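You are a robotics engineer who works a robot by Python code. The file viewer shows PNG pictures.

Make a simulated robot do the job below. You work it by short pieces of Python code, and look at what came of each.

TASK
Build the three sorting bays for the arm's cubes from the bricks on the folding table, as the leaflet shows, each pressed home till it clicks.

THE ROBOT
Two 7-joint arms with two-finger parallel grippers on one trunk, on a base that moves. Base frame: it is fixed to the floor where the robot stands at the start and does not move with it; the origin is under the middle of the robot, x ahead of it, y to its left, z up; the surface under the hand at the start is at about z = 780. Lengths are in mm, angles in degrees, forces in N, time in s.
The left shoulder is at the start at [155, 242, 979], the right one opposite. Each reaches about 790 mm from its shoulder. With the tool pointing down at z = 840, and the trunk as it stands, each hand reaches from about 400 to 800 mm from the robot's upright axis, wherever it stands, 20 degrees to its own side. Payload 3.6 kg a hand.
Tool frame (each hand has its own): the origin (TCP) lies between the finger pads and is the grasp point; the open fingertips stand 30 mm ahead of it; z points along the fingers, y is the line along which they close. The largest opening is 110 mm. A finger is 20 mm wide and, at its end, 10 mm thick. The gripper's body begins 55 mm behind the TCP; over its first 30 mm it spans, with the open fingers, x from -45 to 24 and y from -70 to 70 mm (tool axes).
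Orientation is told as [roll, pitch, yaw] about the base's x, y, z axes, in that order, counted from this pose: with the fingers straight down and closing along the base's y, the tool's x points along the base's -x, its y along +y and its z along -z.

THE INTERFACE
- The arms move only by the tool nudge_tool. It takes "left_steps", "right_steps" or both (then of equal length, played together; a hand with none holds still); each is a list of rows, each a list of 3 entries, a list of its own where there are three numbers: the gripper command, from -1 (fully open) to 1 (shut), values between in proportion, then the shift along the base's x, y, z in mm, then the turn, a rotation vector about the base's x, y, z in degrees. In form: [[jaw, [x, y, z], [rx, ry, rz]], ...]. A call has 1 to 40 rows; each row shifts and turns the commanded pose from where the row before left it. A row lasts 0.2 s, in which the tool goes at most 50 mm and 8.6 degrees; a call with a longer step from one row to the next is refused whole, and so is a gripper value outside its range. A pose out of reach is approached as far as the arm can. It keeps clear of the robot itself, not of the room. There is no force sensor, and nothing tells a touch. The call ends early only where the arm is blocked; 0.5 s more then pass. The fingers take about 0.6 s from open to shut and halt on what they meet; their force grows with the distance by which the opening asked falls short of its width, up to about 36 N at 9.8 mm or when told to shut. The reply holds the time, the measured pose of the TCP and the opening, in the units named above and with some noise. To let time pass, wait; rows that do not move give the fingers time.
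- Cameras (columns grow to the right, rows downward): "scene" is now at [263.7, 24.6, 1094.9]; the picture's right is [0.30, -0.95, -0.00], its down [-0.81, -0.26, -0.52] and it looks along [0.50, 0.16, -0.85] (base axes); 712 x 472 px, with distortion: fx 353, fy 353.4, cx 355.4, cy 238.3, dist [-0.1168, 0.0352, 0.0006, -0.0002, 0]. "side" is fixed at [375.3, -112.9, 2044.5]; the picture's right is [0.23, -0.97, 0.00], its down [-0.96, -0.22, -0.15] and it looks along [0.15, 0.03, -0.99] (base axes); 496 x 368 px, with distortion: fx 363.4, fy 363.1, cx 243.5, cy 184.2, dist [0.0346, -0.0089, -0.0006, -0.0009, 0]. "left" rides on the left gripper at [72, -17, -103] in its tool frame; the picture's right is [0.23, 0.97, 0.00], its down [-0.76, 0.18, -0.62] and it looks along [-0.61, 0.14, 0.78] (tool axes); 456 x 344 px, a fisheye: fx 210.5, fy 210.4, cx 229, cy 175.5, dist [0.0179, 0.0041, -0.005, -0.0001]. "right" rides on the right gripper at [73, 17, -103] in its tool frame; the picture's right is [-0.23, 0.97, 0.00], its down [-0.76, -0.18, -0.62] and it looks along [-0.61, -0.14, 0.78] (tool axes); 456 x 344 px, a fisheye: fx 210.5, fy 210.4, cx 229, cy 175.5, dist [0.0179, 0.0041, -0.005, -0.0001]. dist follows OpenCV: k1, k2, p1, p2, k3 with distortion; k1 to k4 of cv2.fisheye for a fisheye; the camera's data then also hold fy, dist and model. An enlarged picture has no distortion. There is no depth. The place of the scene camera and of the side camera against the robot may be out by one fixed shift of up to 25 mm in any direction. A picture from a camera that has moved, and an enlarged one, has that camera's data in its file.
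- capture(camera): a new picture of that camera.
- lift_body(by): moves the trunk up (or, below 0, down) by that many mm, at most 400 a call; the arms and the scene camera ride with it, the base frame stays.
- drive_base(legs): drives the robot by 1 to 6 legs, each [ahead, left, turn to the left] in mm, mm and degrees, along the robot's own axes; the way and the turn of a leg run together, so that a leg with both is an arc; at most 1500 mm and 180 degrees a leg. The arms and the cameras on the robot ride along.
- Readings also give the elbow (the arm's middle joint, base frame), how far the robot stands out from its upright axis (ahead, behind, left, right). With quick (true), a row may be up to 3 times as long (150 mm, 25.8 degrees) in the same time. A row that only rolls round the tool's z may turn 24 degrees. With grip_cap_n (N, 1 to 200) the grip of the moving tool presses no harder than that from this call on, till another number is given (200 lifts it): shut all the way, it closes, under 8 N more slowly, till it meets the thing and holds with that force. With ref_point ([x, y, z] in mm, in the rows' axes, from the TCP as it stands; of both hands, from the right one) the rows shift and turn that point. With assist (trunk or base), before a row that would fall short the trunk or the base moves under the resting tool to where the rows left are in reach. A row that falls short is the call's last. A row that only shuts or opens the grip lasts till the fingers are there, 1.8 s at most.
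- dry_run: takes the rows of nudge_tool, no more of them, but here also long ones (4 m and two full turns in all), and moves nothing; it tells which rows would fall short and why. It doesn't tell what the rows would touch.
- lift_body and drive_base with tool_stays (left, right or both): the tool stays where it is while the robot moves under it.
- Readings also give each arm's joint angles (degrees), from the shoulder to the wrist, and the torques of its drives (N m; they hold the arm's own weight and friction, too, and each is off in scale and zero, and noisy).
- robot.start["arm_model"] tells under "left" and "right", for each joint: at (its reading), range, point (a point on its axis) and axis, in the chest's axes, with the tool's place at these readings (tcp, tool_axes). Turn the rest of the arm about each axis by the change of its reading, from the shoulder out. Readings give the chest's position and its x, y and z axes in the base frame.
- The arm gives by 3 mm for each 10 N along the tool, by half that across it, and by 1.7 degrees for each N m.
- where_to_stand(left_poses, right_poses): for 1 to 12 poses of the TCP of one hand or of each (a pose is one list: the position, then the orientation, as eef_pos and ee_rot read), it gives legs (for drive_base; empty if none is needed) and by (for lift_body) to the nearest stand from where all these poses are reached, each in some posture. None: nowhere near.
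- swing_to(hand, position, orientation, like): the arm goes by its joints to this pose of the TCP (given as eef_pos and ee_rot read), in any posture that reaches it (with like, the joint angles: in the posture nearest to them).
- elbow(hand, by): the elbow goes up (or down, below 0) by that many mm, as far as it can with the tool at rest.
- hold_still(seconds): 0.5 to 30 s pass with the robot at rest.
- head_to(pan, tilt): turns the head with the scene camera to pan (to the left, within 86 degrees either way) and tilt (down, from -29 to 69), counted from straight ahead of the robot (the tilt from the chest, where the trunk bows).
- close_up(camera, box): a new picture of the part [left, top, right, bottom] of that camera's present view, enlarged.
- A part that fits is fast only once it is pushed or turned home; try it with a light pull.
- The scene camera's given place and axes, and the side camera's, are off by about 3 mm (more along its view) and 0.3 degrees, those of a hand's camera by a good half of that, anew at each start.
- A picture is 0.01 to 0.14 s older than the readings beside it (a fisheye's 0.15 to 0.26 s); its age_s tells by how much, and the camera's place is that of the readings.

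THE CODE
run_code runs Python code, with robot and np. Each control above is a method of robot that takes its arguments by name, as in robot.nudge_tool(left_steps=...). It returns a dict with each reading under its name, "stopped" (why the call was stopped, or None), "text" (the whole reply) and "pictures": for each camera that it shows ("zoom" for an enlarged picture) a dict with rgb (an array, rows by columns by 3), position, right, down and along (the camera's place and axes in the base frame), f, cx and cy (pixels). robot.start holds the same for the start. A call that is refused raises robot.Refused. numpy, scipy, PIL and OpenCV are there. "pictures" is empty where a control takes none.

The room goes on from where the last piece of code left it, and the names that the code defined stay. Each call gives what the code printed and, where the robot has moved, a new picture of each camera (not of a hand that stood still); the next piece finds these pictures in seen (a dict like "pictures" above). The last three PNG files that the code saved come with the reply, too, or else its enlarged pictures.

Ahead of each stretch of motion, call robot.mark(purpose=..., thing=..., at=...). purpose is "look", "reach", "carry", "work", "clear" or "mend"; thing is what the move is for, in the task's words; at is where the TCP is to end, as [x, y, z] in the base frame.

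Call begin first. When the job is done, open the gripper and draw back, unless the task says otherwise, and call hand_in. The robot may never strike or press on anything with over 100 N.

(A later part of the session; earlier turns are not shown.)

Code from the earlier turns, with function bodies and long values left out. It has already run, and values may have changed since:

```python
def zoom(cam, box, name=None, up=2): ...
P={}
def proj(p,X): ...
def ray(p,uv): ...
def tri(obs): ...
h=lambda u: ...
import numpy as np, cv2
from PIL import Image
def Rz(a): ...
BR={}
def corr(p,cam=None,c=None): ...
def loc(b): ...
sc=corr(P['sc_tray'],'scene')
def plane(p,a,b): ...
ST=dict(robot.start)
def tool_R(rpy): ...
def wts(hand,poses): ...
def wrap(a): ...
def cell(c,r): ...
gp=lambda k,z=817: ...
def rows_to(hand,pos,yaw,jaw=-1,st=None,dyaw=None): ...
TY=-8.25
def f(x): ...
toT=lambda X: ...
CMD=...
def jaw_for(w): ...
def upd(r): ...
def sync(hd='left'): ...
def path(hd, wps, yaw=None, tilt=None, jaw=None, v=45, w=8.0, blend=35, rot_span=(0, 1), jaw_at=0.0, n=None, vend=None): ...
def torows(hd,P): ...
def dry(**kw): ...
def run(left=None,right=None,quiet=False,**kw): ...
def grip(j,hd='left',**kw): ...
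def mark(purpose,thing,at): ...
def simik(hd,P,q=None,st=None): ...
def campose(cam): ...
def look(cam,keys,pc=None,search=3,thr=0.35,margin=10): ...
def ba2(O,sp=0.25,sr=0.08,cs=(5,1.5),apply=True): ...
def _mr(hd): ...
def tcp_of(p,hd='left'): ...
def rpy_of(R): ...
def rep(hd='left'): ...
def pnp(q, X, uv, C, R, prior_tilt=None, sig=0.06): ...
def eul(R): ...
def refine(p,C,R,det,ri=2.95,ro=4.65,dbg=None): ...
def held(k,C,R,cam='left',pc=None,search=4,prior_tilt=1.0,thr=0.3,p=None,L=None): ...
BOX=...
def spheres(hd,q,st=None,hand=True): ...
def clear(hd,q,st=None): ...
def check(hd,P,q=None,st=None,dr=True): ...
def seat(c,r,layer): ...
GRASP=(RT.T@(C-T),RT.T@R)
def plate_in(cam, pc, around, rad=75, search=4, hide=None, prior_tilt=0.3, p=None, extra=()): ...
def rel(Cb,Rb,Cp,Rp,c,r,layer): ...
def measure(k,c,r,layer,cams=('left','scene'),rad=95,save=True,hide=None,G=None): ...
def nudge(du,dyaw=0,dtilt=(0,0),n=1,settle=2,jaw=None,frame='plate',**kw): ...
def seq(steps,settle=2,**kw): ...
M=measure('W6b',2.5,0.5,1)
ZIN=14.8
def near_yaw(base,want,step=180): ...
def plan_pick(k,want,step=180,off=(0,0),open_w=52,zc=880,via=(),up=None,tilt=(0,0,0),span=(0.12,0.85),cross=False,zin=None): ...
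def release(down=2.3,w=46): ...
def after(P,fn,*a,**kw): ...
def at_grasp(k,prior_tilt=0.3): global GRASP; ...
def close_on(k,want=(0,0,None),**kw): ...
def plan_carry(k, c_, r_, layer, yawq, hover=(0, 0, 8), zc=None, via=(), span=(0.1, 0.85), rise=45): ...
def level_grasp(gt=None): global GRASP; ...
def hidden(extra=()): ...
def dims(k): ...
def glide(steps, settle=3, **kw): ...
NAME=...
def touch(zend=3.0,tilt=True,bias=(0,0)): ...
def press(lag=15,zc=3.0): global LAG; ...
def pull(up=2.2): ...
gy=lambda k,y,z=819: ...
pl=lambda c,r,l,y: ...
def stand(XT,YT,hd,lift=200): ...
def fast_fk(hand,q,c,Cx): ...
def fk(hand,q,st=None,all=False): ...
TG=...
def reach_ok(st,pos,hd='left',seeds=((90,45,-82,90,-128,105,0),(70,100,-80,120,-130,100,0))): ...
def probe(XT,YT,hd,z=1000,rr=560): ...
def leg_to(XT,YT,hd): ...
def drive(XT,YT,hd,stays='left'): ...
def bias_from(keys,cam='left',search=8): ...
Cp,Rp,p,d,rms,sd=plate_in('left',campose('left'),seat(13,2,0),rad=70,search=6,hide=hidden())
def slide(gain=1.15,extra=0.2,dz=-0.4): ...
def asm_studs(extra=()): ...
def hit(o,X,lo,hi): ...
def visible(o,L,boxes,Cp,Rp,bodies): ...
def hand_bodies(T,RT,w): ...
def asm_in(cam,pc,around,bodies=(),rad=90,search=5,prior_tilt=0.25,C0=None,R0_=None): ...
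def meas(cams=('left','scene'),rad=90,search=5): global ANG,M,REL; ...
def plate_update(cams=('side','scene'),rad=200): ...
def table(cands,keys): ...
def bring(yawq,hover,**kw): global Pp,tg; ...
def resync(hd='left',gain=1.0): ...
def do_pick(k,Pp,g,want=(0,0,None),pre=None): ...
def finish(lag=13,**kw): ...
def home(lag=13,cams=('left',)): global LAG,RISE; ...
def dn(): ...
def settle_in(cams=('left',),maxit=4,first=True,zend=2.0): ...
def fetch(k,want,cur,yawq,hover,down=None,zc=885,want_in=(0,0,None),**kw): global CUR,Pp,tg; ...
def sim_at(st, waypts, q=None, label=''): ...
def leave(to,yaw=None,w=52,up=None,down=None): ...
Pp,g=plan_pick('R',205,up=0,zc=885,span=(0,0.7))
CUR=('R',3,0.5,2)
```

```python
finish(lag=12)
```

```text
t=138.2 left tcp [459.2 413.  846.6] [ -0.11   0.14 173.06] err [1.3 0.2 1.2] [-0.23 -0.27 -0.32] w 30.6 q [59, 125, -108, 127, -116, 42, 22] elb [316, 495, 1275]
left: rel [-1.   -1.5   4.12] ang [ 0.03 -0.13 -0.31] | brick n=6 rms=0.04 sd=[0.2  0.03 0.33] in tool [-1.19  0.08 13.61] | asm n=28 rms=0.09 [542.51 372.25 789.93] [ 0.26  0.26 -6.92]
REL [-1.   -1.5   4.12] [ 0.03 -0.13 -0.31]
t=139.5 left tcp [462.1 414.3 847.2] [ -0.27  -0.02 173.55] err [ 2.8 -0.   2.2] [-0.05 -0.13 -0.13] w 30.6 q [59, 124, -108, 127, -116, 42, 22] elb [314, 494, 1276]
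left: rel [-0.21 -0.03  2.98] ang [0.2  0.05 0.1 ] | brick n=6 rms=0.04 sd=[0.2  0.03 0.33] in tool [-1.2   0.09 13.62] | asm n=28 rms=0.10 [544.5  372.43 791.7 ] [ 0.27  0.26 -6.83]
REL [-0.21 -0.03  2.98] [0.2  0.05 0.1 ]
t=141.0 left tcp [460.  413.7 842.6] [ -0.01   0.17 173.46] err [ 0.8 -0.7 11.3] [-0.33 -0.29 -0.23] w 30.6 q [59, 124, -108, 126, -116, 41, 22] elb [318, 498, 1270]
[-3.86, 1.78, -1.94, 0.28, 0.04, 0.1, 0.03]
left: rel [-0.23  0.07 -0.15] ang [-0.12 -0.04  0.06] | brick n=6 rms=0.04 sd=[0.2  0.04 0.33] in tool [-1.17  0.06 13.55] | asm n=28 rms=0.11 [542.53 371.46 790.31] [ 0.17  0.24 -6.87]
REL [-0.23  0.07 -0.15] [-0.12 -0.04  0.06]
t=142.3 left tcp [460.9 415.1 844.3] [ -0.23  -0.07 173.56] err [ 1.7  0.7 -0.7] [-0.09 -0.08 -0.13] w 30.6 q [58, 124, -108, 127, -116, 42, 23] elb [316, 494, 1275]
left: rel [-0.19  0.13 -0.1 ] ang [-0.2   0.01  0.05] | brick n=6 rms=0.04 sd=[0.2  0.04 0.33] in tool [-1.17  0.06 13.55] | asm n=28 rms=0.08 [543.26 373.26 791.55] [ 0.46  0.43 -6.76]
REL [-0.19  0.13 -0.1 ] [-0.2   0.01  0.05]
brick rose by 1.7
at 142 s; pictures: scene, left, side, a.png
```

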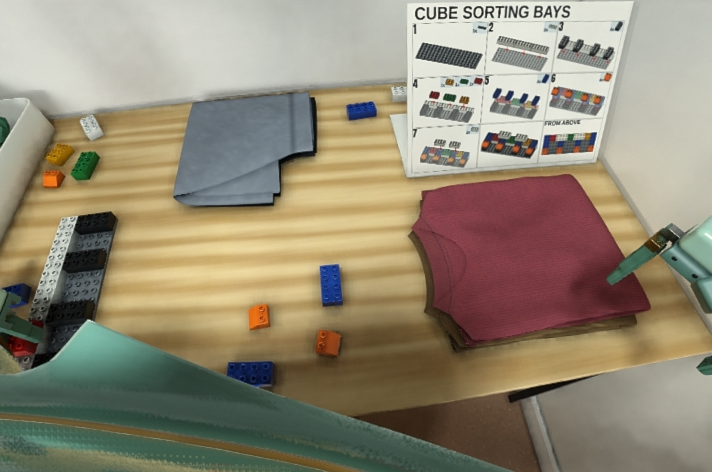

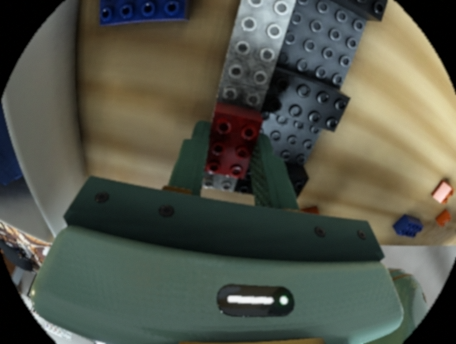

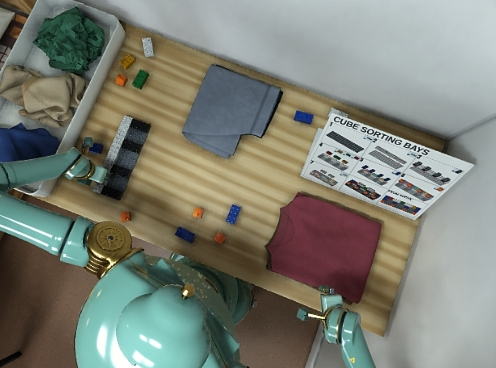

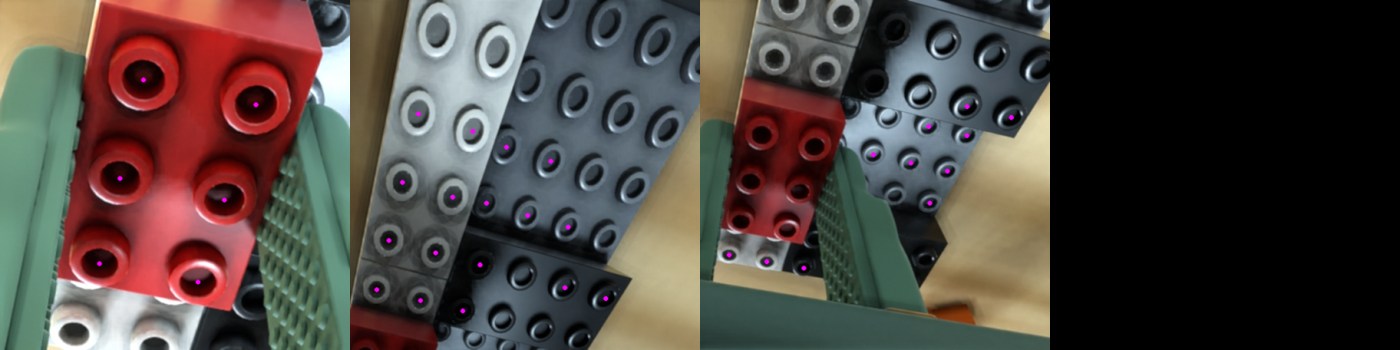

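```python
TG['pG']=[*cell(8.5,0.5),880]; TG['pY']=[*cell(14,0.5),880]; TG['pB11']=[*cell(11.5,1.5),880]; TG['pB16']=[*cell(16.5,1.5),880]
table([(200,hd,XT,YT) for hd,XT in((-22,110),(-28,110),(-28,140),(-35,110),(-35,140),(-42,130)) for YT in(130,190,250)],['G','Y','O1','pG','pY','B1','B4','B2','pB11','pB16','p5','O2','O3','W4a'])
```

```text
G    Y    O1   pG   pY   B1   B4   B2   pB11 pB16 p5   O2   O3   W4a 
200  -22  110  130 37   x    40   12   29   27   20   c    19   37   n4   11   15   x   
200  -22  110  190 40   x    43   7    25   19   18   c    16   34   x    15   14   x   
200  -22  110  250 37   x    40   5    23   14   6    c    15   32   x    18   4    x   
200  -28  110  130 47   x    49   9    26   25   19   c    16   33   x    9    14   x   
200  -28  110  190 43   x    48   4    21   17   22   c    12   29   x    14   18   x   
200  -28  110  250 40   25   43   n4   19   12   14   c    10   27   x    17   10   x   
200  -28  140  130 48   x    54   4    20   21   18   c    11   27   x    6    c    x   
200  -28  140  190 43   36   49   x    15   13   20   c    6    22   x    12   16   x   
200  -28  140  250 39   44   43   x    12   7    13   c    4    21   x    16   8    x   
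200  -35  110  130 55   x    54   8    23   25   18   c    14   30   x    6    12   x   
200  -35  110  190 50   24   57   n4   18   17   21   c    9    25   x    11   17   x   
200  -35  110  250 45   41   50   x    14   10   23   c    6    22   x    16   18   x   
200  -35  140  130 56   27   58   n4   18   22   16   c    9    24   x    n5   c    x   
200  -35  140  190 50   46   57   x    12   13   20   c    n4   19   x    9    16   x   
200  -35  140  250 44   50   50   x    8    5    21   c    n4   16   x    14   14   x   
200  -42  130  130 56   26   47   5    19   16   15   x    10   24   x    c    9    x   
200  -42  130  190 59   47   53   x    12   15   19   c    n4   18   x    7    15   x   
200  -42  130  250 52   58   56   x    7    7    22   c    x    14   x    13   19   x
at 142 s; pictures: none, as the robot has not moved
```

```python
st=stand(128,135,-35)
b=BR['G']; q=sim_at(st,[([680,380,895],170),([b['x'],b['y'],885],167),([b['x'],b['y'],819],167)],label='G pick')
q=sim_at(st,[([b['x'],b['y'],885],167),([*cell(8.5,.5),890],173),([*cell(8.5,.5),835],173)],q,label='G place')
b=BR['Y']; q=sim_at(st,[([*cell(8.5,.5),890],173),([b['x'],b['y'],885],61),([b['x'],b['y'],819],61)],q,label='Y pick')
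q=sim_at(st,[([b['x'],b['y'],885],61),([*cell(14,.5),890],83),([*cell(14,.5),835],83)],q,label='Y place')
leave([660,385,895],yaw=170)
mark('reach',NAME['G'],[BR['G']['x'],BR['G']['y'],819])
r=drive(128,135,-35)
plate_update(('side','scene'))
Pp,g=plan_pick('G',167,up=0,zc=885,span=(0,0.7),open_w=48)
check('left',Pp)
zoom('side',[20,10,160,115],'a.png')
```

```text
G pick 7 rows; end q [56, 76, -69, 65, -113, 80, -13] maxerr 0.0 elb [583, 467, 1120] clear {'tray': 45, 'clothes': 64} 
G place 10 rows; end q [55, 115, -102, 134, -132, 49, 46] maxerr 0.2 elb [450, 560, 1250] clear {'clothes': 77} 
Y pick 17 rows; end q [67, 55, -57, 11, -126, 88, -158] maxerr 0.5 elb [630, 368, 1092] clear {'tray': 6, 'clothes': 2} 
Y place 9 rows; end q [40, 106, -78, 120, -115, 51, -55] maxerr 0.1 elb [500, 539, 1237] clear {'tray': 73, 'clothes': 37} 
11 rows; end q [53, 103, -72, 96, -103, 73, -4] maxerr 0.0 elb [418, 473, 1218] clear {} 
t=144.9 left tcp [661.4 384.5 893.1] [  0.15  -0.11 169.99] err [ 1.4 -0.5 -1.9] [-0.13  0.14 -0.01] w 52.3 q [54, 102, -74, 96, -103, 73, -4] elb [420, 474, 1216]
leg [ 17.6 103.7  -1.7]
base [149.0, 112.4, -34.8] T [131. 133.   0.] chest [192.3, 83.9, 1185.9] out [412.0, 325.0, 609.0, 586.0]
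t=147.5 left tcp [664.2 386.3 893.1] [  0.14   0.12 169.94] err [ 4.2  1.3 -1.9] [-0.15 -0.09 -0.06] w 52.3 q [55, 109, -78, 120, -112, 67, 20] elb [480, 551, 1239]
side plate [543.35 374.22 790.74] [543.22 373.86 791.68] [ 0.02 -0.11 -6.59] 81 0.2
scene plate [544.97 372.47 791.49] [544.88 372.35 791.68] [-0.03 -0.08 -6.65] 54 0.07
10 rows; end q [54, 76, -67, 65, -114, 80, -13] maxerr 0.1 elb [582, 467, 1119] clear {'tray': 45, 'clothes': 64} every row is in reach
at 148 s; pictures: scene, right, left, side, a.png
```

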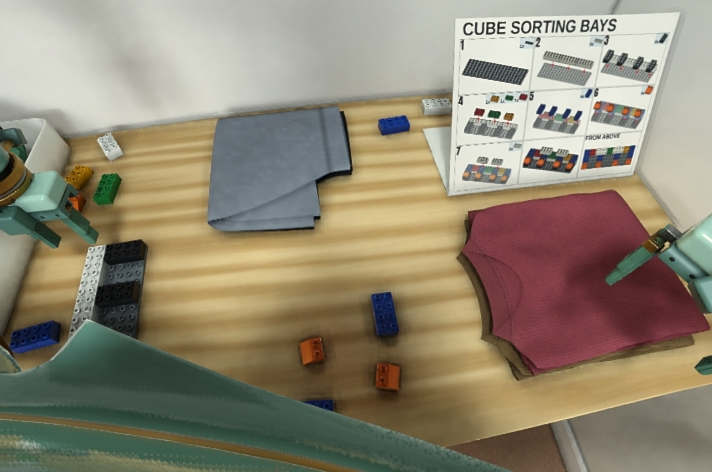

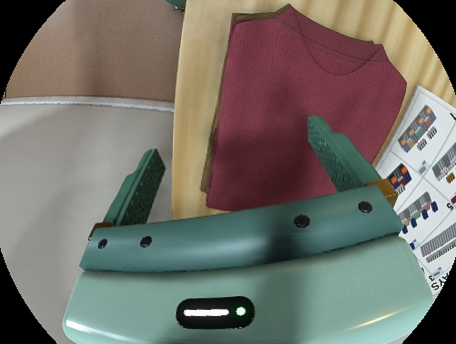

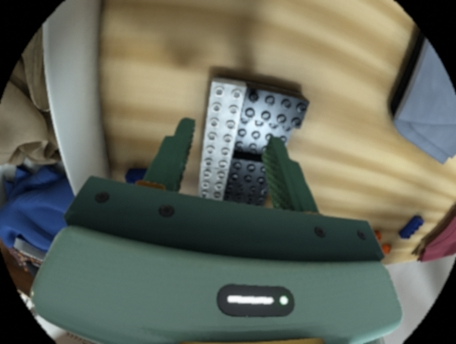

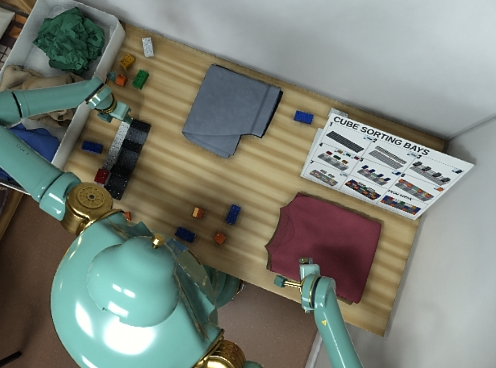

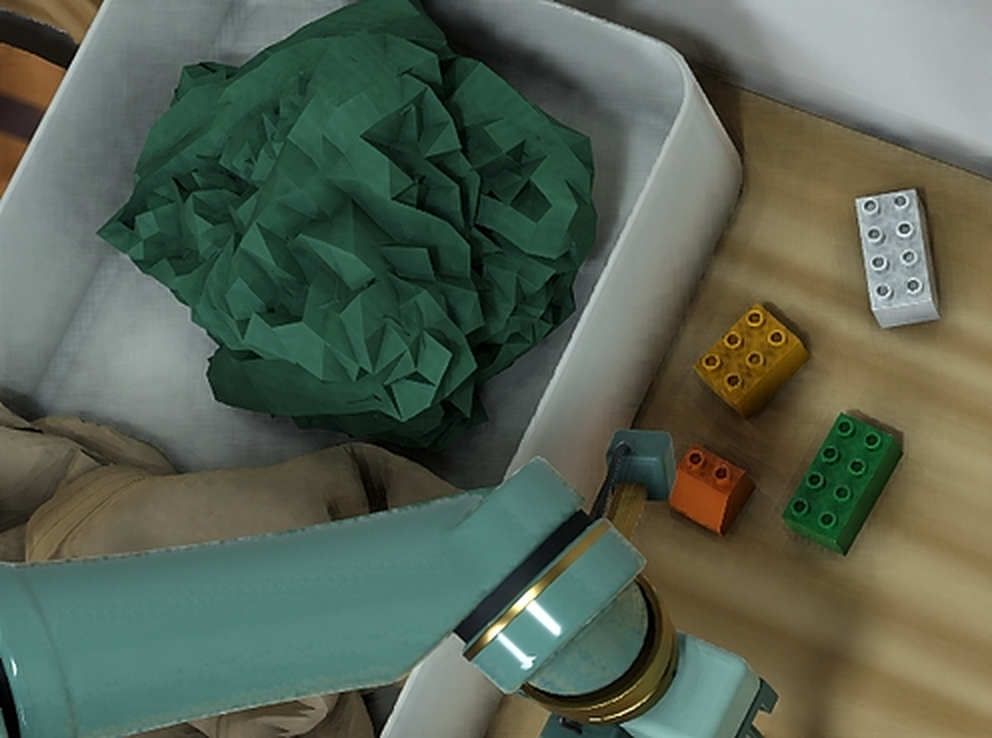

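```python
do_pick('G',Pp,g)
pc=campose('left'); PG=corr(zoom('left',[0,20,150,230],'a.png'),'left')
print(PG['position'])
zoom('scene',[0,90,160,230],'b.png')
```

```text
t=149.6 left tcp [836.1 391.8 818.1] [  0.33   0.23 167.23] err [-3.1 -0.2 -1.3] [-0.38 -0.15  0.14] w 48.4 q [52, 76, -66, 67, -113, 79, -12] elb [578, 469, 1122]
G in tool [ 2.61  0.17 14.37] yaw diff -0.31 n 7 rms 0.03 vs map [-0.6 -1.1 -0.9]
t=150.9 left tcp [840.2 390.9 820. ] [  0.29   0.02 167.23] err [-1.6 -0.3  0.1] [-0.29  0.04  0.14] w 30.2 q [53, 76, -66, 66, -114, 80, -12] elb [581, 467, 1119]
G in tool [ 1.22  0.21 15.94] yaw diff -0.28 n 8 rms 0.035 vs map [ 2.1 -1.6 -0.6]
[913.17319961 392.8485395  923.88618107]
at 151 s; pictures: scene, left, side, a.png, b.png
```

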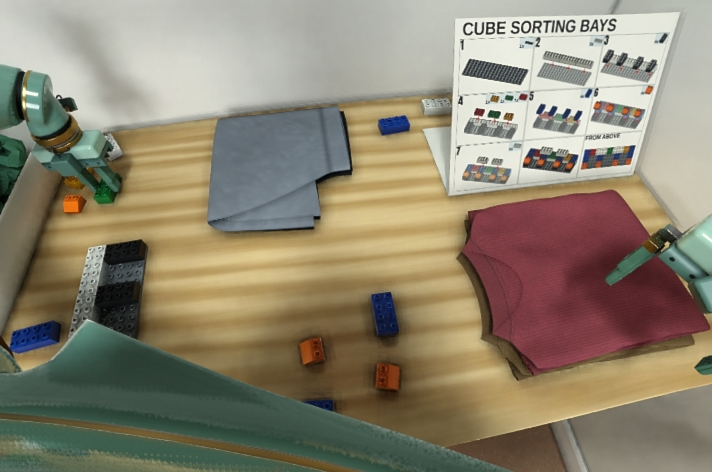

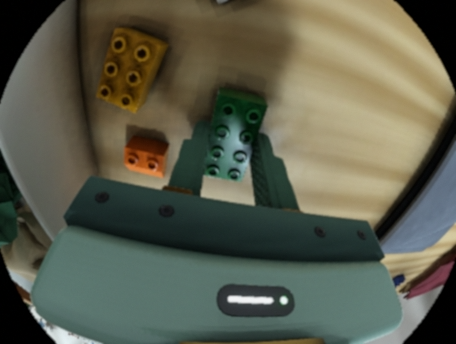

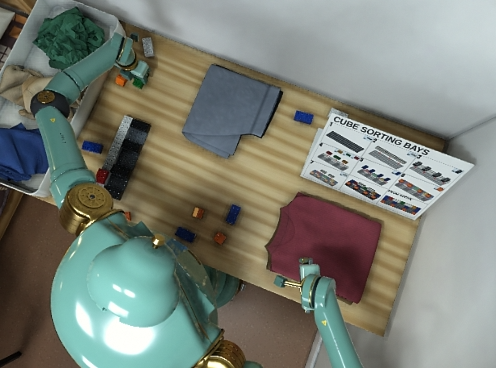

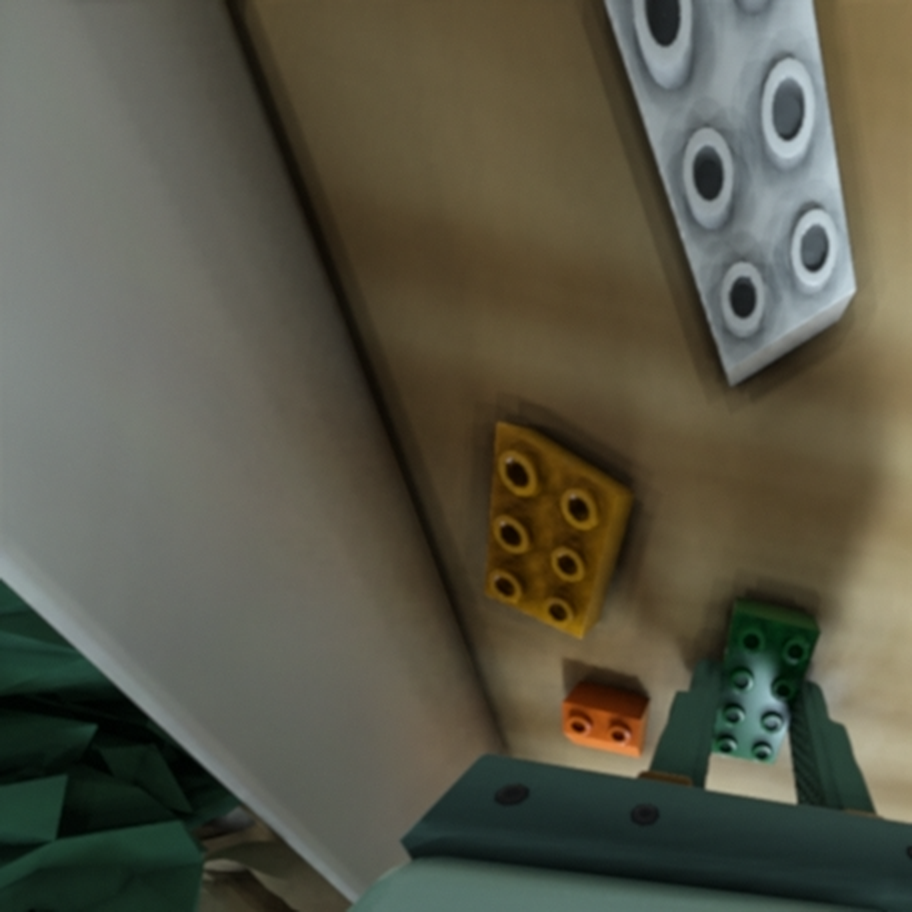

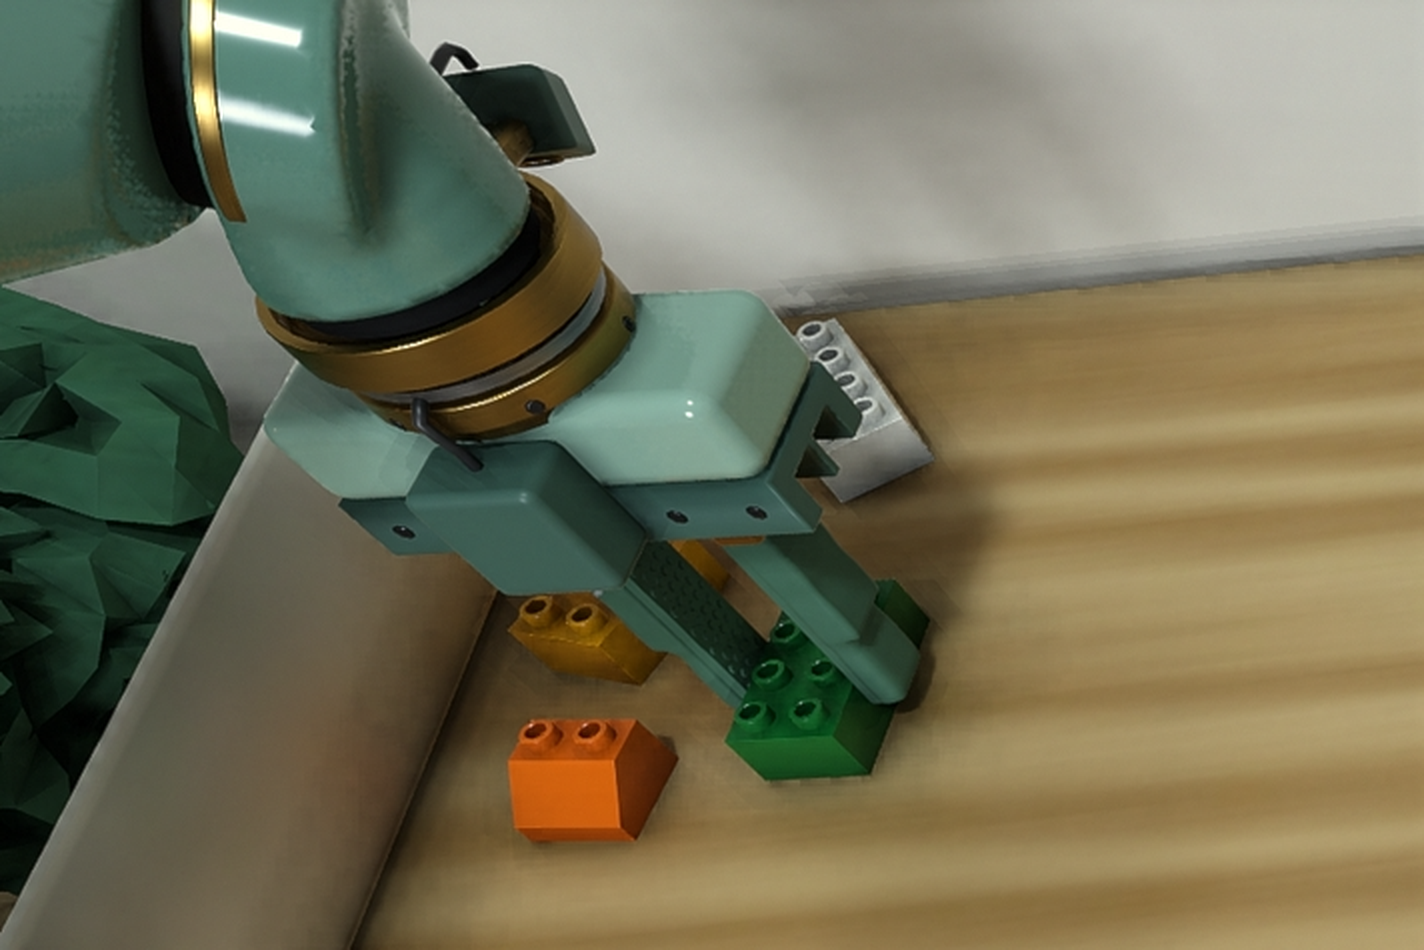

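```python
n1=plane(PG,(0,575),(352,897)); n2=plane(sd,(207,638),(466,90)); n3=plane(sc,(0,372),(680,0))
for pa,pb in((n1,n2),(n1,n3),(n2,n3)):
    ex_=Rz(TY)[:,0]; X=np.linalg.solve(np.array([pa[0],pb[0],ex_]),[pa[0]@pa[1],pb[0]@pb[1],820]); print(toT(X).round(1))
sg=corr(zoom('scene',[0,90,160,230]),'scene'); sdg=corr(zoom('side',[20,10,160,115]),'side')
for a,b_ in (((195,347),(590,137)),((240,455),(596,213))):
    X,e=tri([(sg,h(a)),(sdg,h(b_))]); print('cloth',toT(X).round(),np.round(e,1))
CUR=('G',8.5,0.5,2); BIAS=np.array([0,-0.5,-0.5])
bring(173,(0,0,9),zc=890)
```

```text
Traceback (most recent call last):
  File "code82", line 2, in <module>
    n1=plane(PG,(0,575),(352,897)); n2=plane(sd,(207,638),(466,90)); n3=plane(sc,(0,372),(680,0))
                                       ~~~~~^^^^^^^^^^^^^^^^^^^^^^^
  File "code14", line 5, in plane
    n=np.cross(ray(p,h(a)),ray(p,h(b))); return n/np.linalg.norm(n),p['position']
               ~~~^^^^^^^^
  File "code6", line 13, in ray
    d=np.stack([(uv[...,0]-p['cx'])/p['f'],(uv[...,1]-p['cy'])/p['f'],np.ones(uv.shape[:-1])],-1)@camR(p)
                           ~^^^^^^
IndexError: only integers, slices (`:`), ellipsis (`...`), numpy.newaxis (`None`) and integer or boolean arrays are valid indices
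at 151 s; pictures: none, as the robot has not moved
```

```python
# the early pictures, with the first camera fit
sd_=corr(P['sd_tray'],'side'); sc_=corr(P['sc_tray'],'scene')
n1=plane(PG,(0,575),(352,897)); n2=plane(sd_,(207,638),(466,90)); n3=plane(sc_,(0,372),(680,0))
for pa,pb in((n1,n2),(n1,n3),(n2,n3)):
    ex_=Rz(TY)[:,0]; X=np.linalg.solve(np.array([pa[0],pb[0],ex_]),[pa[0]@pa[1],pb[0]@pb[1],820]); print(toT(X).round(1))
sg=corr(zoom('scene',[0,90,160,230]),'scene'); sdg=corr(zoom('side',[20,10,160,115]),'side')
for a,b_ in (((195,347),(590,137)),((240,455),(596,213))):
    X,e=tri([(sg,h(a)),(sdg,h(b_))]); print('cloth',toT(X).round(),np.round(e,1))
CUR=('G',8.5,0.5,2); BIAS=np.array([0,-0.5,-0.5])
bring(173,(0,0,9),zc=890)
```

```text
[820.  634.6 863.1]
[820.  627.6 866.8]
[820.  634.  864.1]
cloth [875. 671. 859.] [0.8 0.8]
cloth [845. 661. 842.] [0.5 0.5]
14 rows; end q [51, 118, -97, 136, -128, 47, 45] maxerr 0.2 elb [444, 556, 1270] clear {'tray': 50, 'clothes': 64} every row is in reach
t=153.7 left tcp [544.7 406.3 856. ] [ -0.09   0.22 173.37] err [-1.   0.7  1.5] [ 0.35 -0.24 -0.32] w 30.2 q [54, 118, -99, 137, -130, 49, 44] elb [438, 560, 1268]
left: rel [-1.    0.48  7.06] ang [0.19 0.62 0.13] | brick n=8 rms=0.02 sd=[0.15 0.03 0.27] in tool [ 1.44  0.09 17.83] | asm n=27 rms=0.10 [543.15 373.91 792.56] [ 0.26  0.28 -6.86]
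REL [-1.    0.48  7.06] [0.19 0.62 0.13]
at 154 s; pictures: scene, left, side, a.png
```

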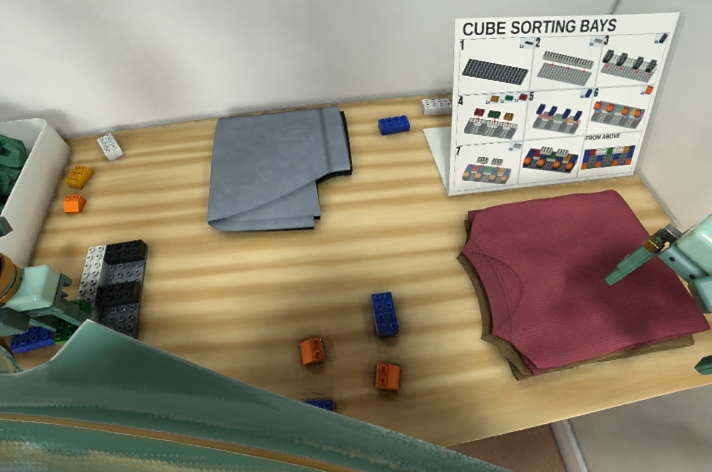

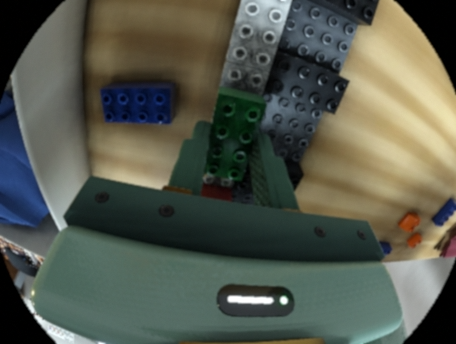

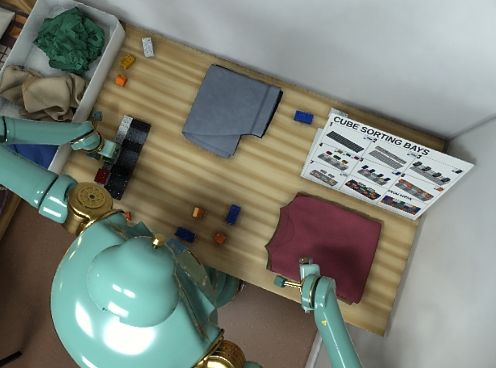

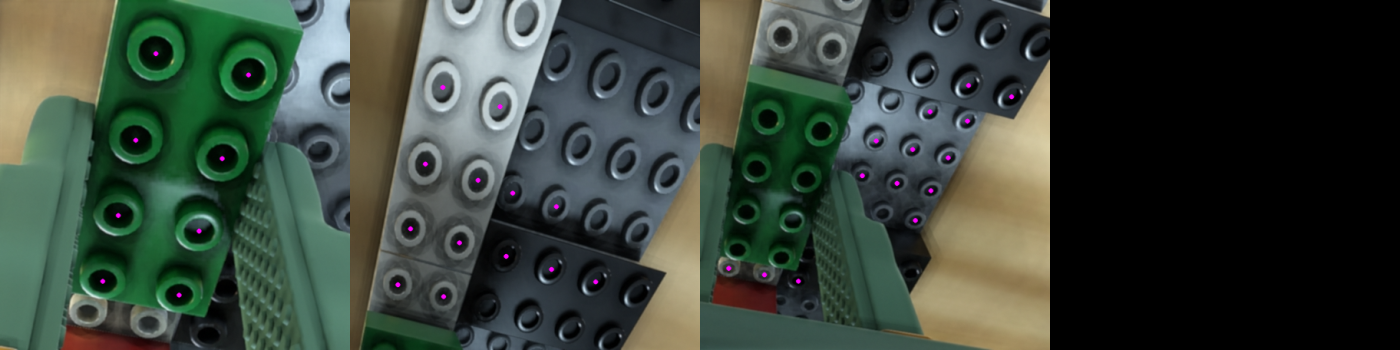

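```python
def regrasp_from_M():
    global GRASP
    T,RT=tcp_of(campose('left')); Cb,Rb=M['left'][2:4]; GRASP=(RT.T@(Cb-T),GRASP[1])
regrasp_from_M()
finish(lag=13)
```

```text
t=155.2 left tcp [543.3 405.4 850.1] [  0.5    0.89 173.37] err [-2.9  0.2  0.7] [-0.05 -0.24 -0.2 ] w 30.2 q [54, 118, -100, 136, -131, 48, 45] elb [439, 561, 1261]
left: rel [-0.28  0.14  3.39] ang [-0.28 -0.01  0.03] | brick n=8 rms=0.03 sd=[0.15 0.03 0.28] in tool [ 1.34  0.06 18.1 ] | asm n=27 rms=0.09 [541.23 373.19 790.17] [ 0.17  0.25 -6.79]
REL [-0.28  0.14  3.39] [-0.28 -0.01  0.03]
t=156.7 left tcp [544.7 405.5 846.3] [  0.27   0.77 173.43] err [-1.5  0.3 11.9] [ 0.2  -0.15 -0.13] w 30.2 q [54, 117, -101, 136, -131, 48, 46] elb [443, 562, 1262]
[-2.38, 1.45, -0.7, -0.95, -0.19, -0.56, 0.0]
left: rel [-0.21  0.03 -0.07] ang [0.2  0.04 0.09] | brick n=8 rms=0.03 sd=[0.15 0.03 0.28] in tool [ 1.35  0.06 18.01] | asm n=28 rms=0.10 [542.48 373.36 789.96] [ 0.06  0.28 -6.78]
REL [-0.21  0.03 -0.07] [0.2  0.04 0.09]
t=158.0 left tcp [546.3 403.3 849.6] [  0.37   0.64 173.41] err [ 0.1 -1.8  0.4] [ 0.11 -0.01 -0.15] w 30.2 q [54, 117, -100, 136, -131, 48, 46] elb [441, 561, 1262]
left: rel [-0.2   0.03 -0.13] ang [0.22 0.14 0.05] | brick n=8 rms=0.03 sd=[0.15 0.03 0.28] in tool [ 1.33  0.08 18.05] | asm n=31 rms=0.10 [544.02 371.16 793.3 ] [-0.01  0.33 -6.77]
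REL [-0.2   0.03 -0.13] [0.22 0.14 0.05]
brick rose by 3.2
at 158 s; pictures: scene, left, side, a.png
```

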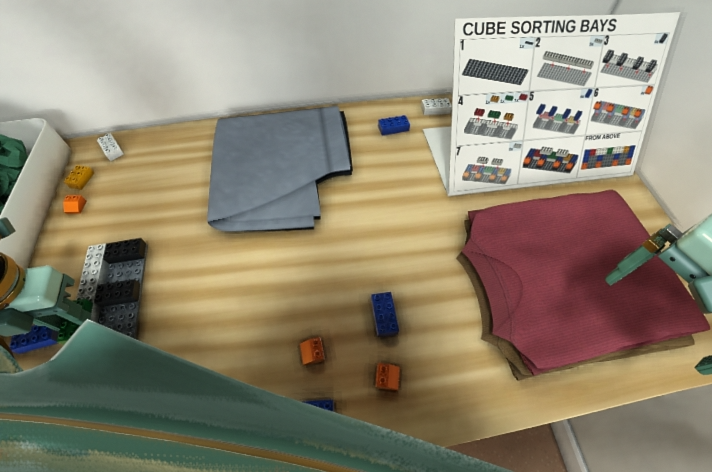

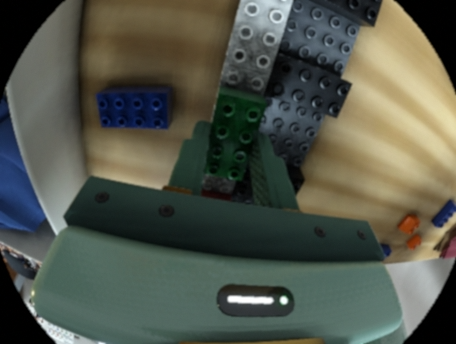

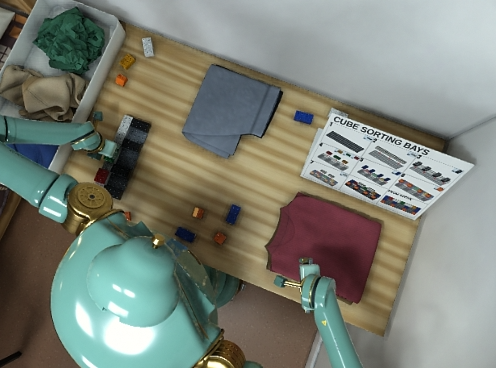

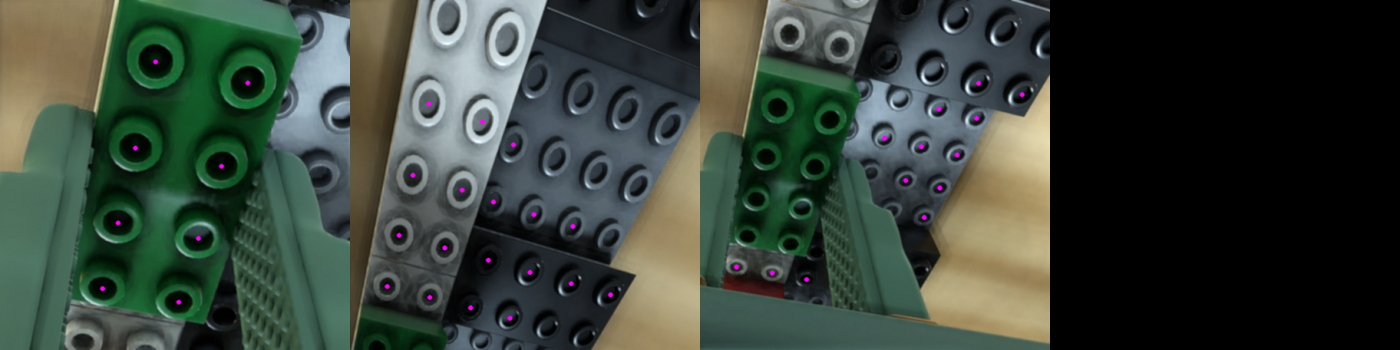

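```python
pf=corr(zoom('left',[140,105,320,215],'a.png'),'left'); T,RT=tcp_of(campose('left'))
def on_tool_x(p,uv,x):
    o=RT.T@(p['position']-T); d=RT.T@ray(p,h(uv)); return o+d*(x-o[0])/d[0]
im=cv2.resize(pf['rgb'],None,fx=2,fy=2,interpolation=cv2.INTER_CUBIC)
for z in(30,15,0,-15,-30,-45):
    for t in(0,10,15,20,25):
        for s in(1,-1):
            uv=(proj(pf,T+RT@np.array([11,s*(15.5+t),z]))+0.5)*2-0.5; cv2.circle(im,tuple(int(v) for v in uv),3,(255,255,0) if t in(10,20) else (255,0,255),-1)
Image.fromarray(im).save('a.png')
BOX['tray']=([230,626,780],[940,1000,866]); BOX['clothes']=([240,680,780],[930,1000,915])
Pr=release(down=dn())
for want,cross in((151,False),(241,True)):
    Pp,g=after(Pr,plan_pick,'Y',want,zc=890,cross=cross,zin=16)
    check('left',Pr+Pp)
```

```text
16 rows; end q [68, 55, -60, 11, -123, 88, -67] maxerr 0.4 elb [630, 368, 1094] clear {'tray': 9, 'clothes': 22} every row is in reach
18 rows; end q [68, 55, -66, 11, -118, 87, 23] maxerr 0.5 elb [630, 368, 1094] clear {'tray': 15, 'clothes': 4} every row is in reach
at 158 s; pictures: scene, side, a.png
```

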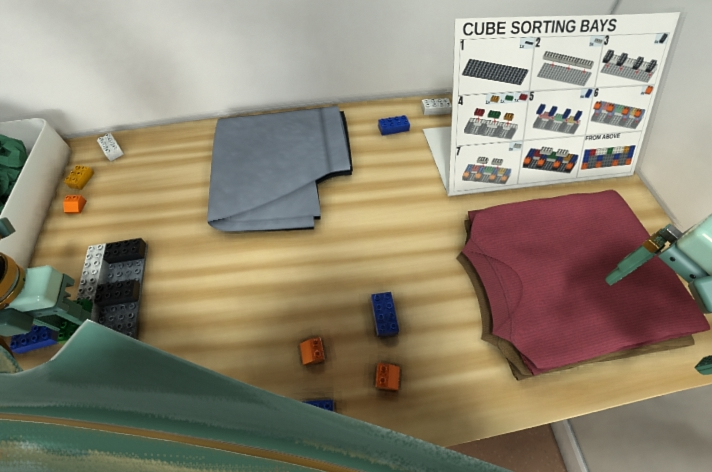

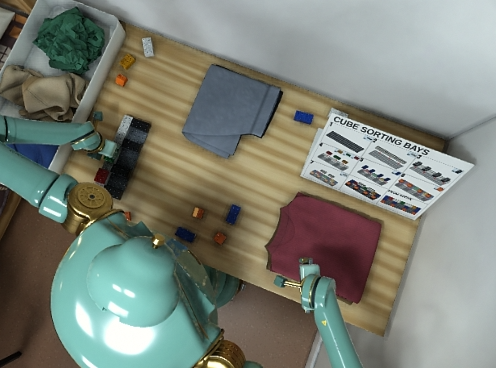

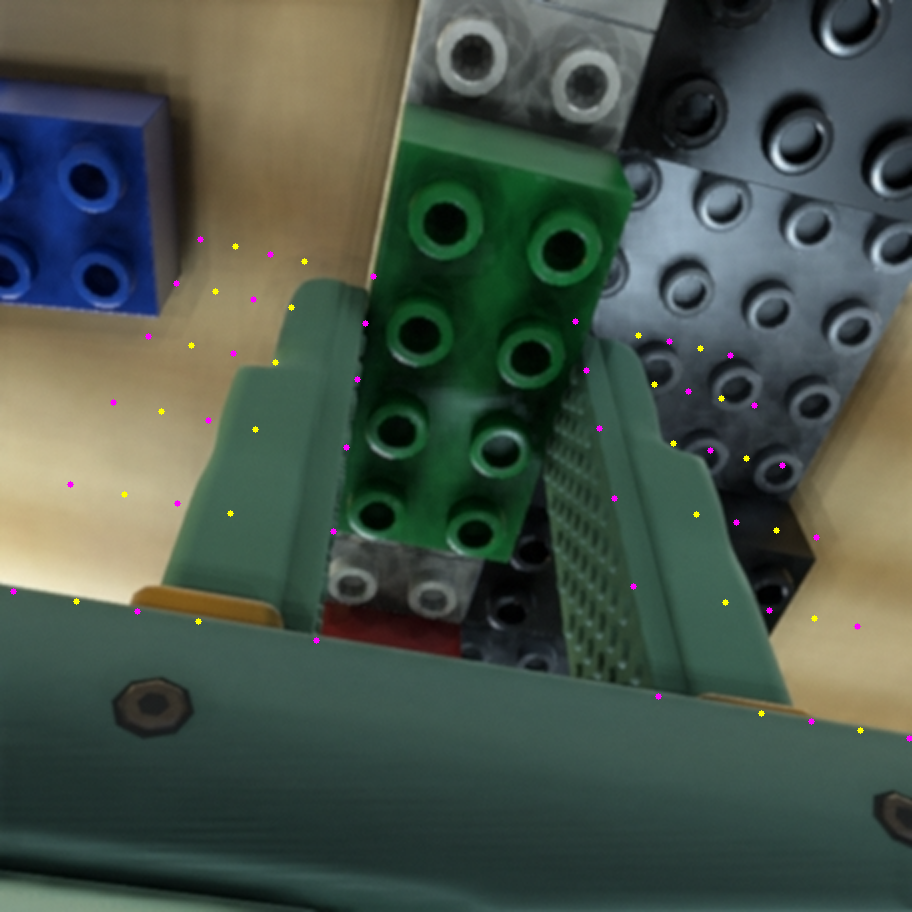

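```python
def pick2(k,want,pre=None,hov=28,want_in=(0,0,None),**kw):
    # as do_pick, with a picture taken on the way in
    w=np.array([want_in[0],want_in[1],want_in[2] or ZIN])
    Pp,g=after(pre,plan_pick,k,want,zin=w[2]+hov,**kw) if pre else plan_pick(k,want,zin=w[2]+hov,**kw)
    check('left',(pre or [])+Pp,dr=False); t=dry(left=(pre or [])+Pp)
    if 'every row' not in t: raise RuntimeError(t)
    if pre: mark('clear',NAME[CUR[0]],pre[-1][0]); run(left=pre,quiet=True)
    mark('reach',NAME[k],g-[0,0,hov]); run(left=Pp)
    Image.fromarray(at_grasp(k)).save('a.png')
    d=ST['left_R']@(GRASP[0]-w)
    if np.linalg.norm(d[:2])>9 or abs(d[2]+hov)>8: raise RuntimeError('far off')
    c=CMD['left']; p=c['pos']
    Pd=path('left',[p+[d[0],d[1],d[2]*0.35],p+d],v=16,blend=4); Pd+=[Pd[-1]]*2
    run(left=Pd); at_grasp(k)
    if np.linalg.norm(GRASP[0]-w)>7: raise RuntimeError('off')
    im=close_on(k,want_in); level_grasp(); resync(gain=0.5); Image.fromarray(im).save('a.png')
def close_on(k,want=(0,0,None),**kw):
    c=CMD['left']; w=np.array([want[0],want[1],want[2] or ZIN]); d=ST['left_R']@(GRASP[0]-w)
    if np.linalg.norm(d)<1.3: d*=0
    p=c['pos']+d
    Ps=[(p,c['R'],1.0,c['yaw'])]*3
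    if np.linalg.norm(d)>2.5: Ps=[(p,c['R'],c['jaw'],c['yaw'])]+Ps
    run(left=Ps,**kw); return at_grasp(k,prior_tilt=1.0 if BR[k]['n']>2 else 0.1)
pick2('Y',151,pre=release(down=dn()),zc=905,open_w=44,want_in=(0,0,15.3))
plate_update(('side','scene'))
CUR=('Y',14,0.5,2)
bring(173,(0,0,9),zc=895)
```

```text
16 rows; end q [63, 63, -54, 28, -128, 93, -60] maxerr 0.1 elb [615, 410, 1102] clear {'tray': 36, 'clothes': 22} 
t=162.3 left tcp [894.3 459.  849. ] [ -0.07  -0.03 151.61] err [0.9 2.1 1.1] [ 0.08 -0.    0.18] w 44.4 q [64, 64, -58, 28, -124, 92, -60] elb [614, 413, 1107]
Y in tool [ 1.43  1.95 43.64] yaw diff -0.24 n 6 rms 0.024 vs map [ 1.2 -0.2  0.7]
t=163.5 left tcp [892.9 455.8 819.4] [ -0.1   -0.04 151.59] err [-0.8  1.2 -0.2] [ 0.11 -0.01  0.16] w 44.4 q [64, 59, -60, 20, -121, 88, -62] elb [619, 386, 1092]
Y in tool [-0.11 -0.48 16.04] yaw diff -0.29 n 6 rms 0.016 vs map [-0.4 -0.6 -1.2]
t=164.5 left tcp [892.6 455.9 819.6] [ -0.1   -0.08 151.6 ] err [-1.1  1.3 -0. ] [0.13 0.03 0.17] w 30.5 q [64, 59, -60, 20, -121, 88, -62] elb [619, 386, 1092]
Y in tool [ 0.09  0.12 15.94] yaw diff -0.44 n 6 rms 0.041 vs map [-0.7 -1.1 -1. ]
side plate [543.86 373.4  791.91] [543.89 373.49 791.68] [-0.   -0.12 -6.58] 71 0.2
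scene plate [545.2  371.78 791.68] [545.2  371.78 791.68] [ 0.01 -0.07 -6.61] 56 0.07
14 rows; end q [46, 109, -80, 122, -114, 55, 33] maxerr 0.1 elb [488, 545, 1243] clear {'tray': 18, 'clothes': 24} every row is in reach
t=167.4 left tcp [634.9 395.5 856. ] [ -0.38   0.24 173.57] err [-0.   0.8  1.5] [ 0.24 -0.35 -0.29] w 30.5 q [45, 109, -80, 122, -115, 54, 33] elb [486, 542, 1248]
left: rel [-0.34  1.73 10.26] ang [-0.14 -0.15 -0.07] | brick n=6 rms=0.03 sd=[0.19 0.04 0.34] in tool [ 0.42  0.06 15.74] | asm n=20 rms=0.08 [544.17 372.51 791.83] [ 0.21  0.24 -6.72]
REL [-0.34  1.73 10.26] [-0.14 -0.15 -0.07]
at 167 s; pictures: scene, left, side, a.png
```

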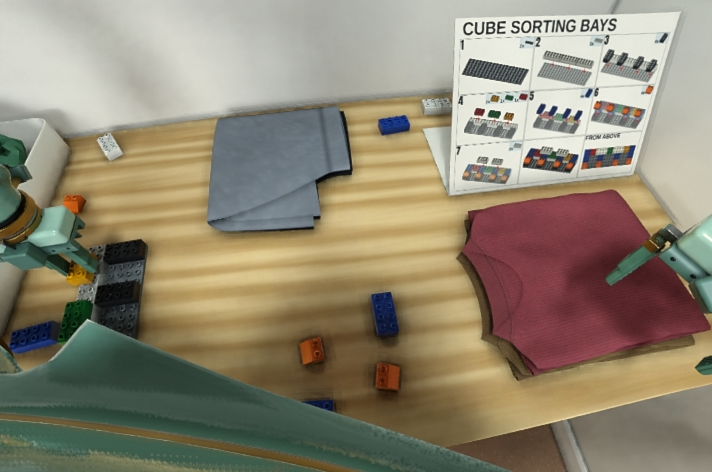

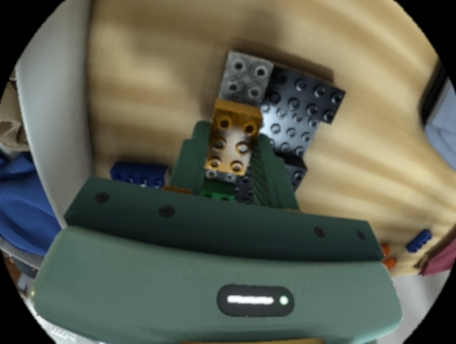

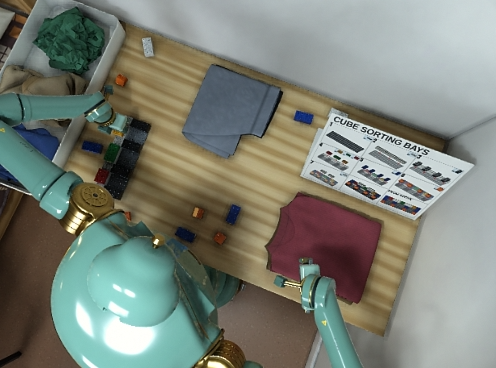

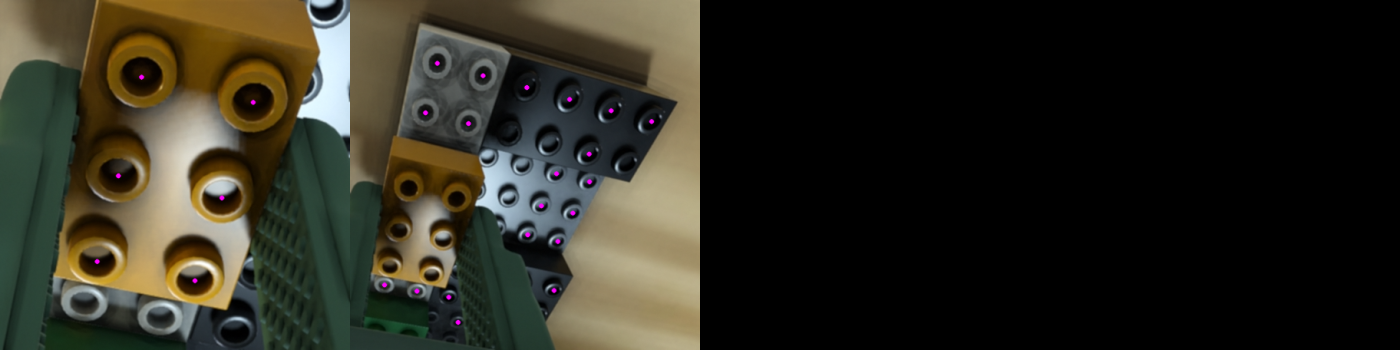

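```python
finish(lag=12)
```

```text
t=168.9 left tcp [635.8 392.2 848.9] [ -0.46   0.09 173.57] err [ 0.7 -0.7  2.6] [ 0.18 -0.34 -0.36] w 30.5 q [44, 108, -80, 122, -116, 55, 34] elb [493, 546, 1241]
left: rel [ 1.1  -0.56  4.1 ] ang [ 0.08  0.04 -0.03] | brick n=6 rms=0.03 sd=[0.19 0.04 0.33] in tool [ 0.38  0.08 15.8 ] | asm n=21 rms=0.08 [543.85 371.63 790.91] [ 0.14  0.28 -6.77]
REL [ 1.1  -0.56  4.1 ] [ 0.08  0.04 -0.03]
t=170.2 left tcp [635.7 391.3 849.2] [ -0.46   0.26 173.61] err [ 1.8 -2.4  3.4] [ 0.16 -0.51 -0.36] w 30.5 q [44, 108, -80, 122, -116, 54, 34] elb [494, 540, 1241]
left: rel [ 1.   -0.56  4.1 ] ang [ 0.   -0.14 -0.05] | brick n=6 rms=0.03 sd=[0.19 0.04 0.33] in tool [ 0.38  0.08 15.8 ] | asm n=19 rms=0.07 [543.93 370.71 791.26] [ 0.24  0.29 -6.71]
REL [ 1.   -0.56  4.1 ] [ 0.   -0.14 -0.05]
t=171.5 left tcp [633.3 394.3 848.1] [ -0.29   0.3  173.66] err [ 0.5 -0.3  2.7] [-0.02 -0.53 -0.36] w 30.5 q [44, 108, -80, 122, -116, 54, 35] elb [490, 543, 1243]
left: rel [-0.55 -0.11  3.06] ang [-0.05 -0.28  0.02] | brick n=6 rms=0.03 sd=[0.19 0.04 0.33] in tool [ 0.38  0.08 15.8 ] | asm n=22 rms=0.08 [542.88 372.87 791.4 ] [ 0.11  0.38 -6.71]
REL [-0.55 -0.11  3.06] [-0.05 -0.28  0.02]
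t=172.8 left tcp [633.4 394.3 848.1] [ -0.27   0.23 173.67] err [-0.1 -0.3  3.1] [-0.02 -0.46 -0.33] w 30.5 q [44, 108, -80, 122, -116, 54, 35] elb [491, 542, 1242]
left: rel [-0.51 -0.11  3.01] ang [-0.07 -0.15  0.02] | brick n=6 rms=0.03 sd=[0.19 0.04 0.33] in tool [ 0.38  0.08 15.81] | asm n=22 rms=0.08 [543.03 372.96 791.36] [ 0.13  0.34 -6.7 ]
REL [-0.51 -0.11  3.01] [-0.07 -0.15  0.02]
t=174.3 left tcp [634.1 393.9 844.5] [ -0.56   0.26 173.67] err [ 0.5 -0.8 12.9] [ 0.27 -0.52 -0.33] w 30.5 q [44, 107, -81, 121, -116, 53, 35] elb [492, 542, 1242]
[-1.4, 2.76, -0.57, 0.38, 0.04, -0.62, 0.06]
left: rel [-0.34 -0.2  -0.04] ang [ 0.14 -0.06  0.03] | brick n=6 rms=0.03 sd=[0.19 0.04 0.33] in tool [ 0.45  0.06 15.7 ] | asm n=21 rms=0.09 [543.64 372.68 790.79] [ 0.19  0.29 -6.69]
REL [-0.34 -0.2  -0.04] [ 0.14 -0.06  0.03]
t=175.6 left tcp [634.  393.8 844.9] [ -0.36   0.49 173.6 ] err [ 0.5 -0.8 -0.5] [ 0.04 -0.72 -0.4 ] w 30.5 q [44, 108, -80, 122, -116, 53, 35] elb [493, 543, 1240]
left: rel [-0.35 -0.18 -0.15] ang [0.1  0.08 0.03] | brick n=6 rms=0.03 sd=[0.19 0.04 0.33] in tool [ 0.41  0.08 15.76] | asm n=20 rms=0.07 [543.79 372.54 790.83] [ 0.05 -0.01 -6.75]
REL [-0.35 -0.18 -0.15] [0.1  0.08 0.03]
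brick rose by 0.3
at 176 s; pictures: scene, left, side, a.png
```

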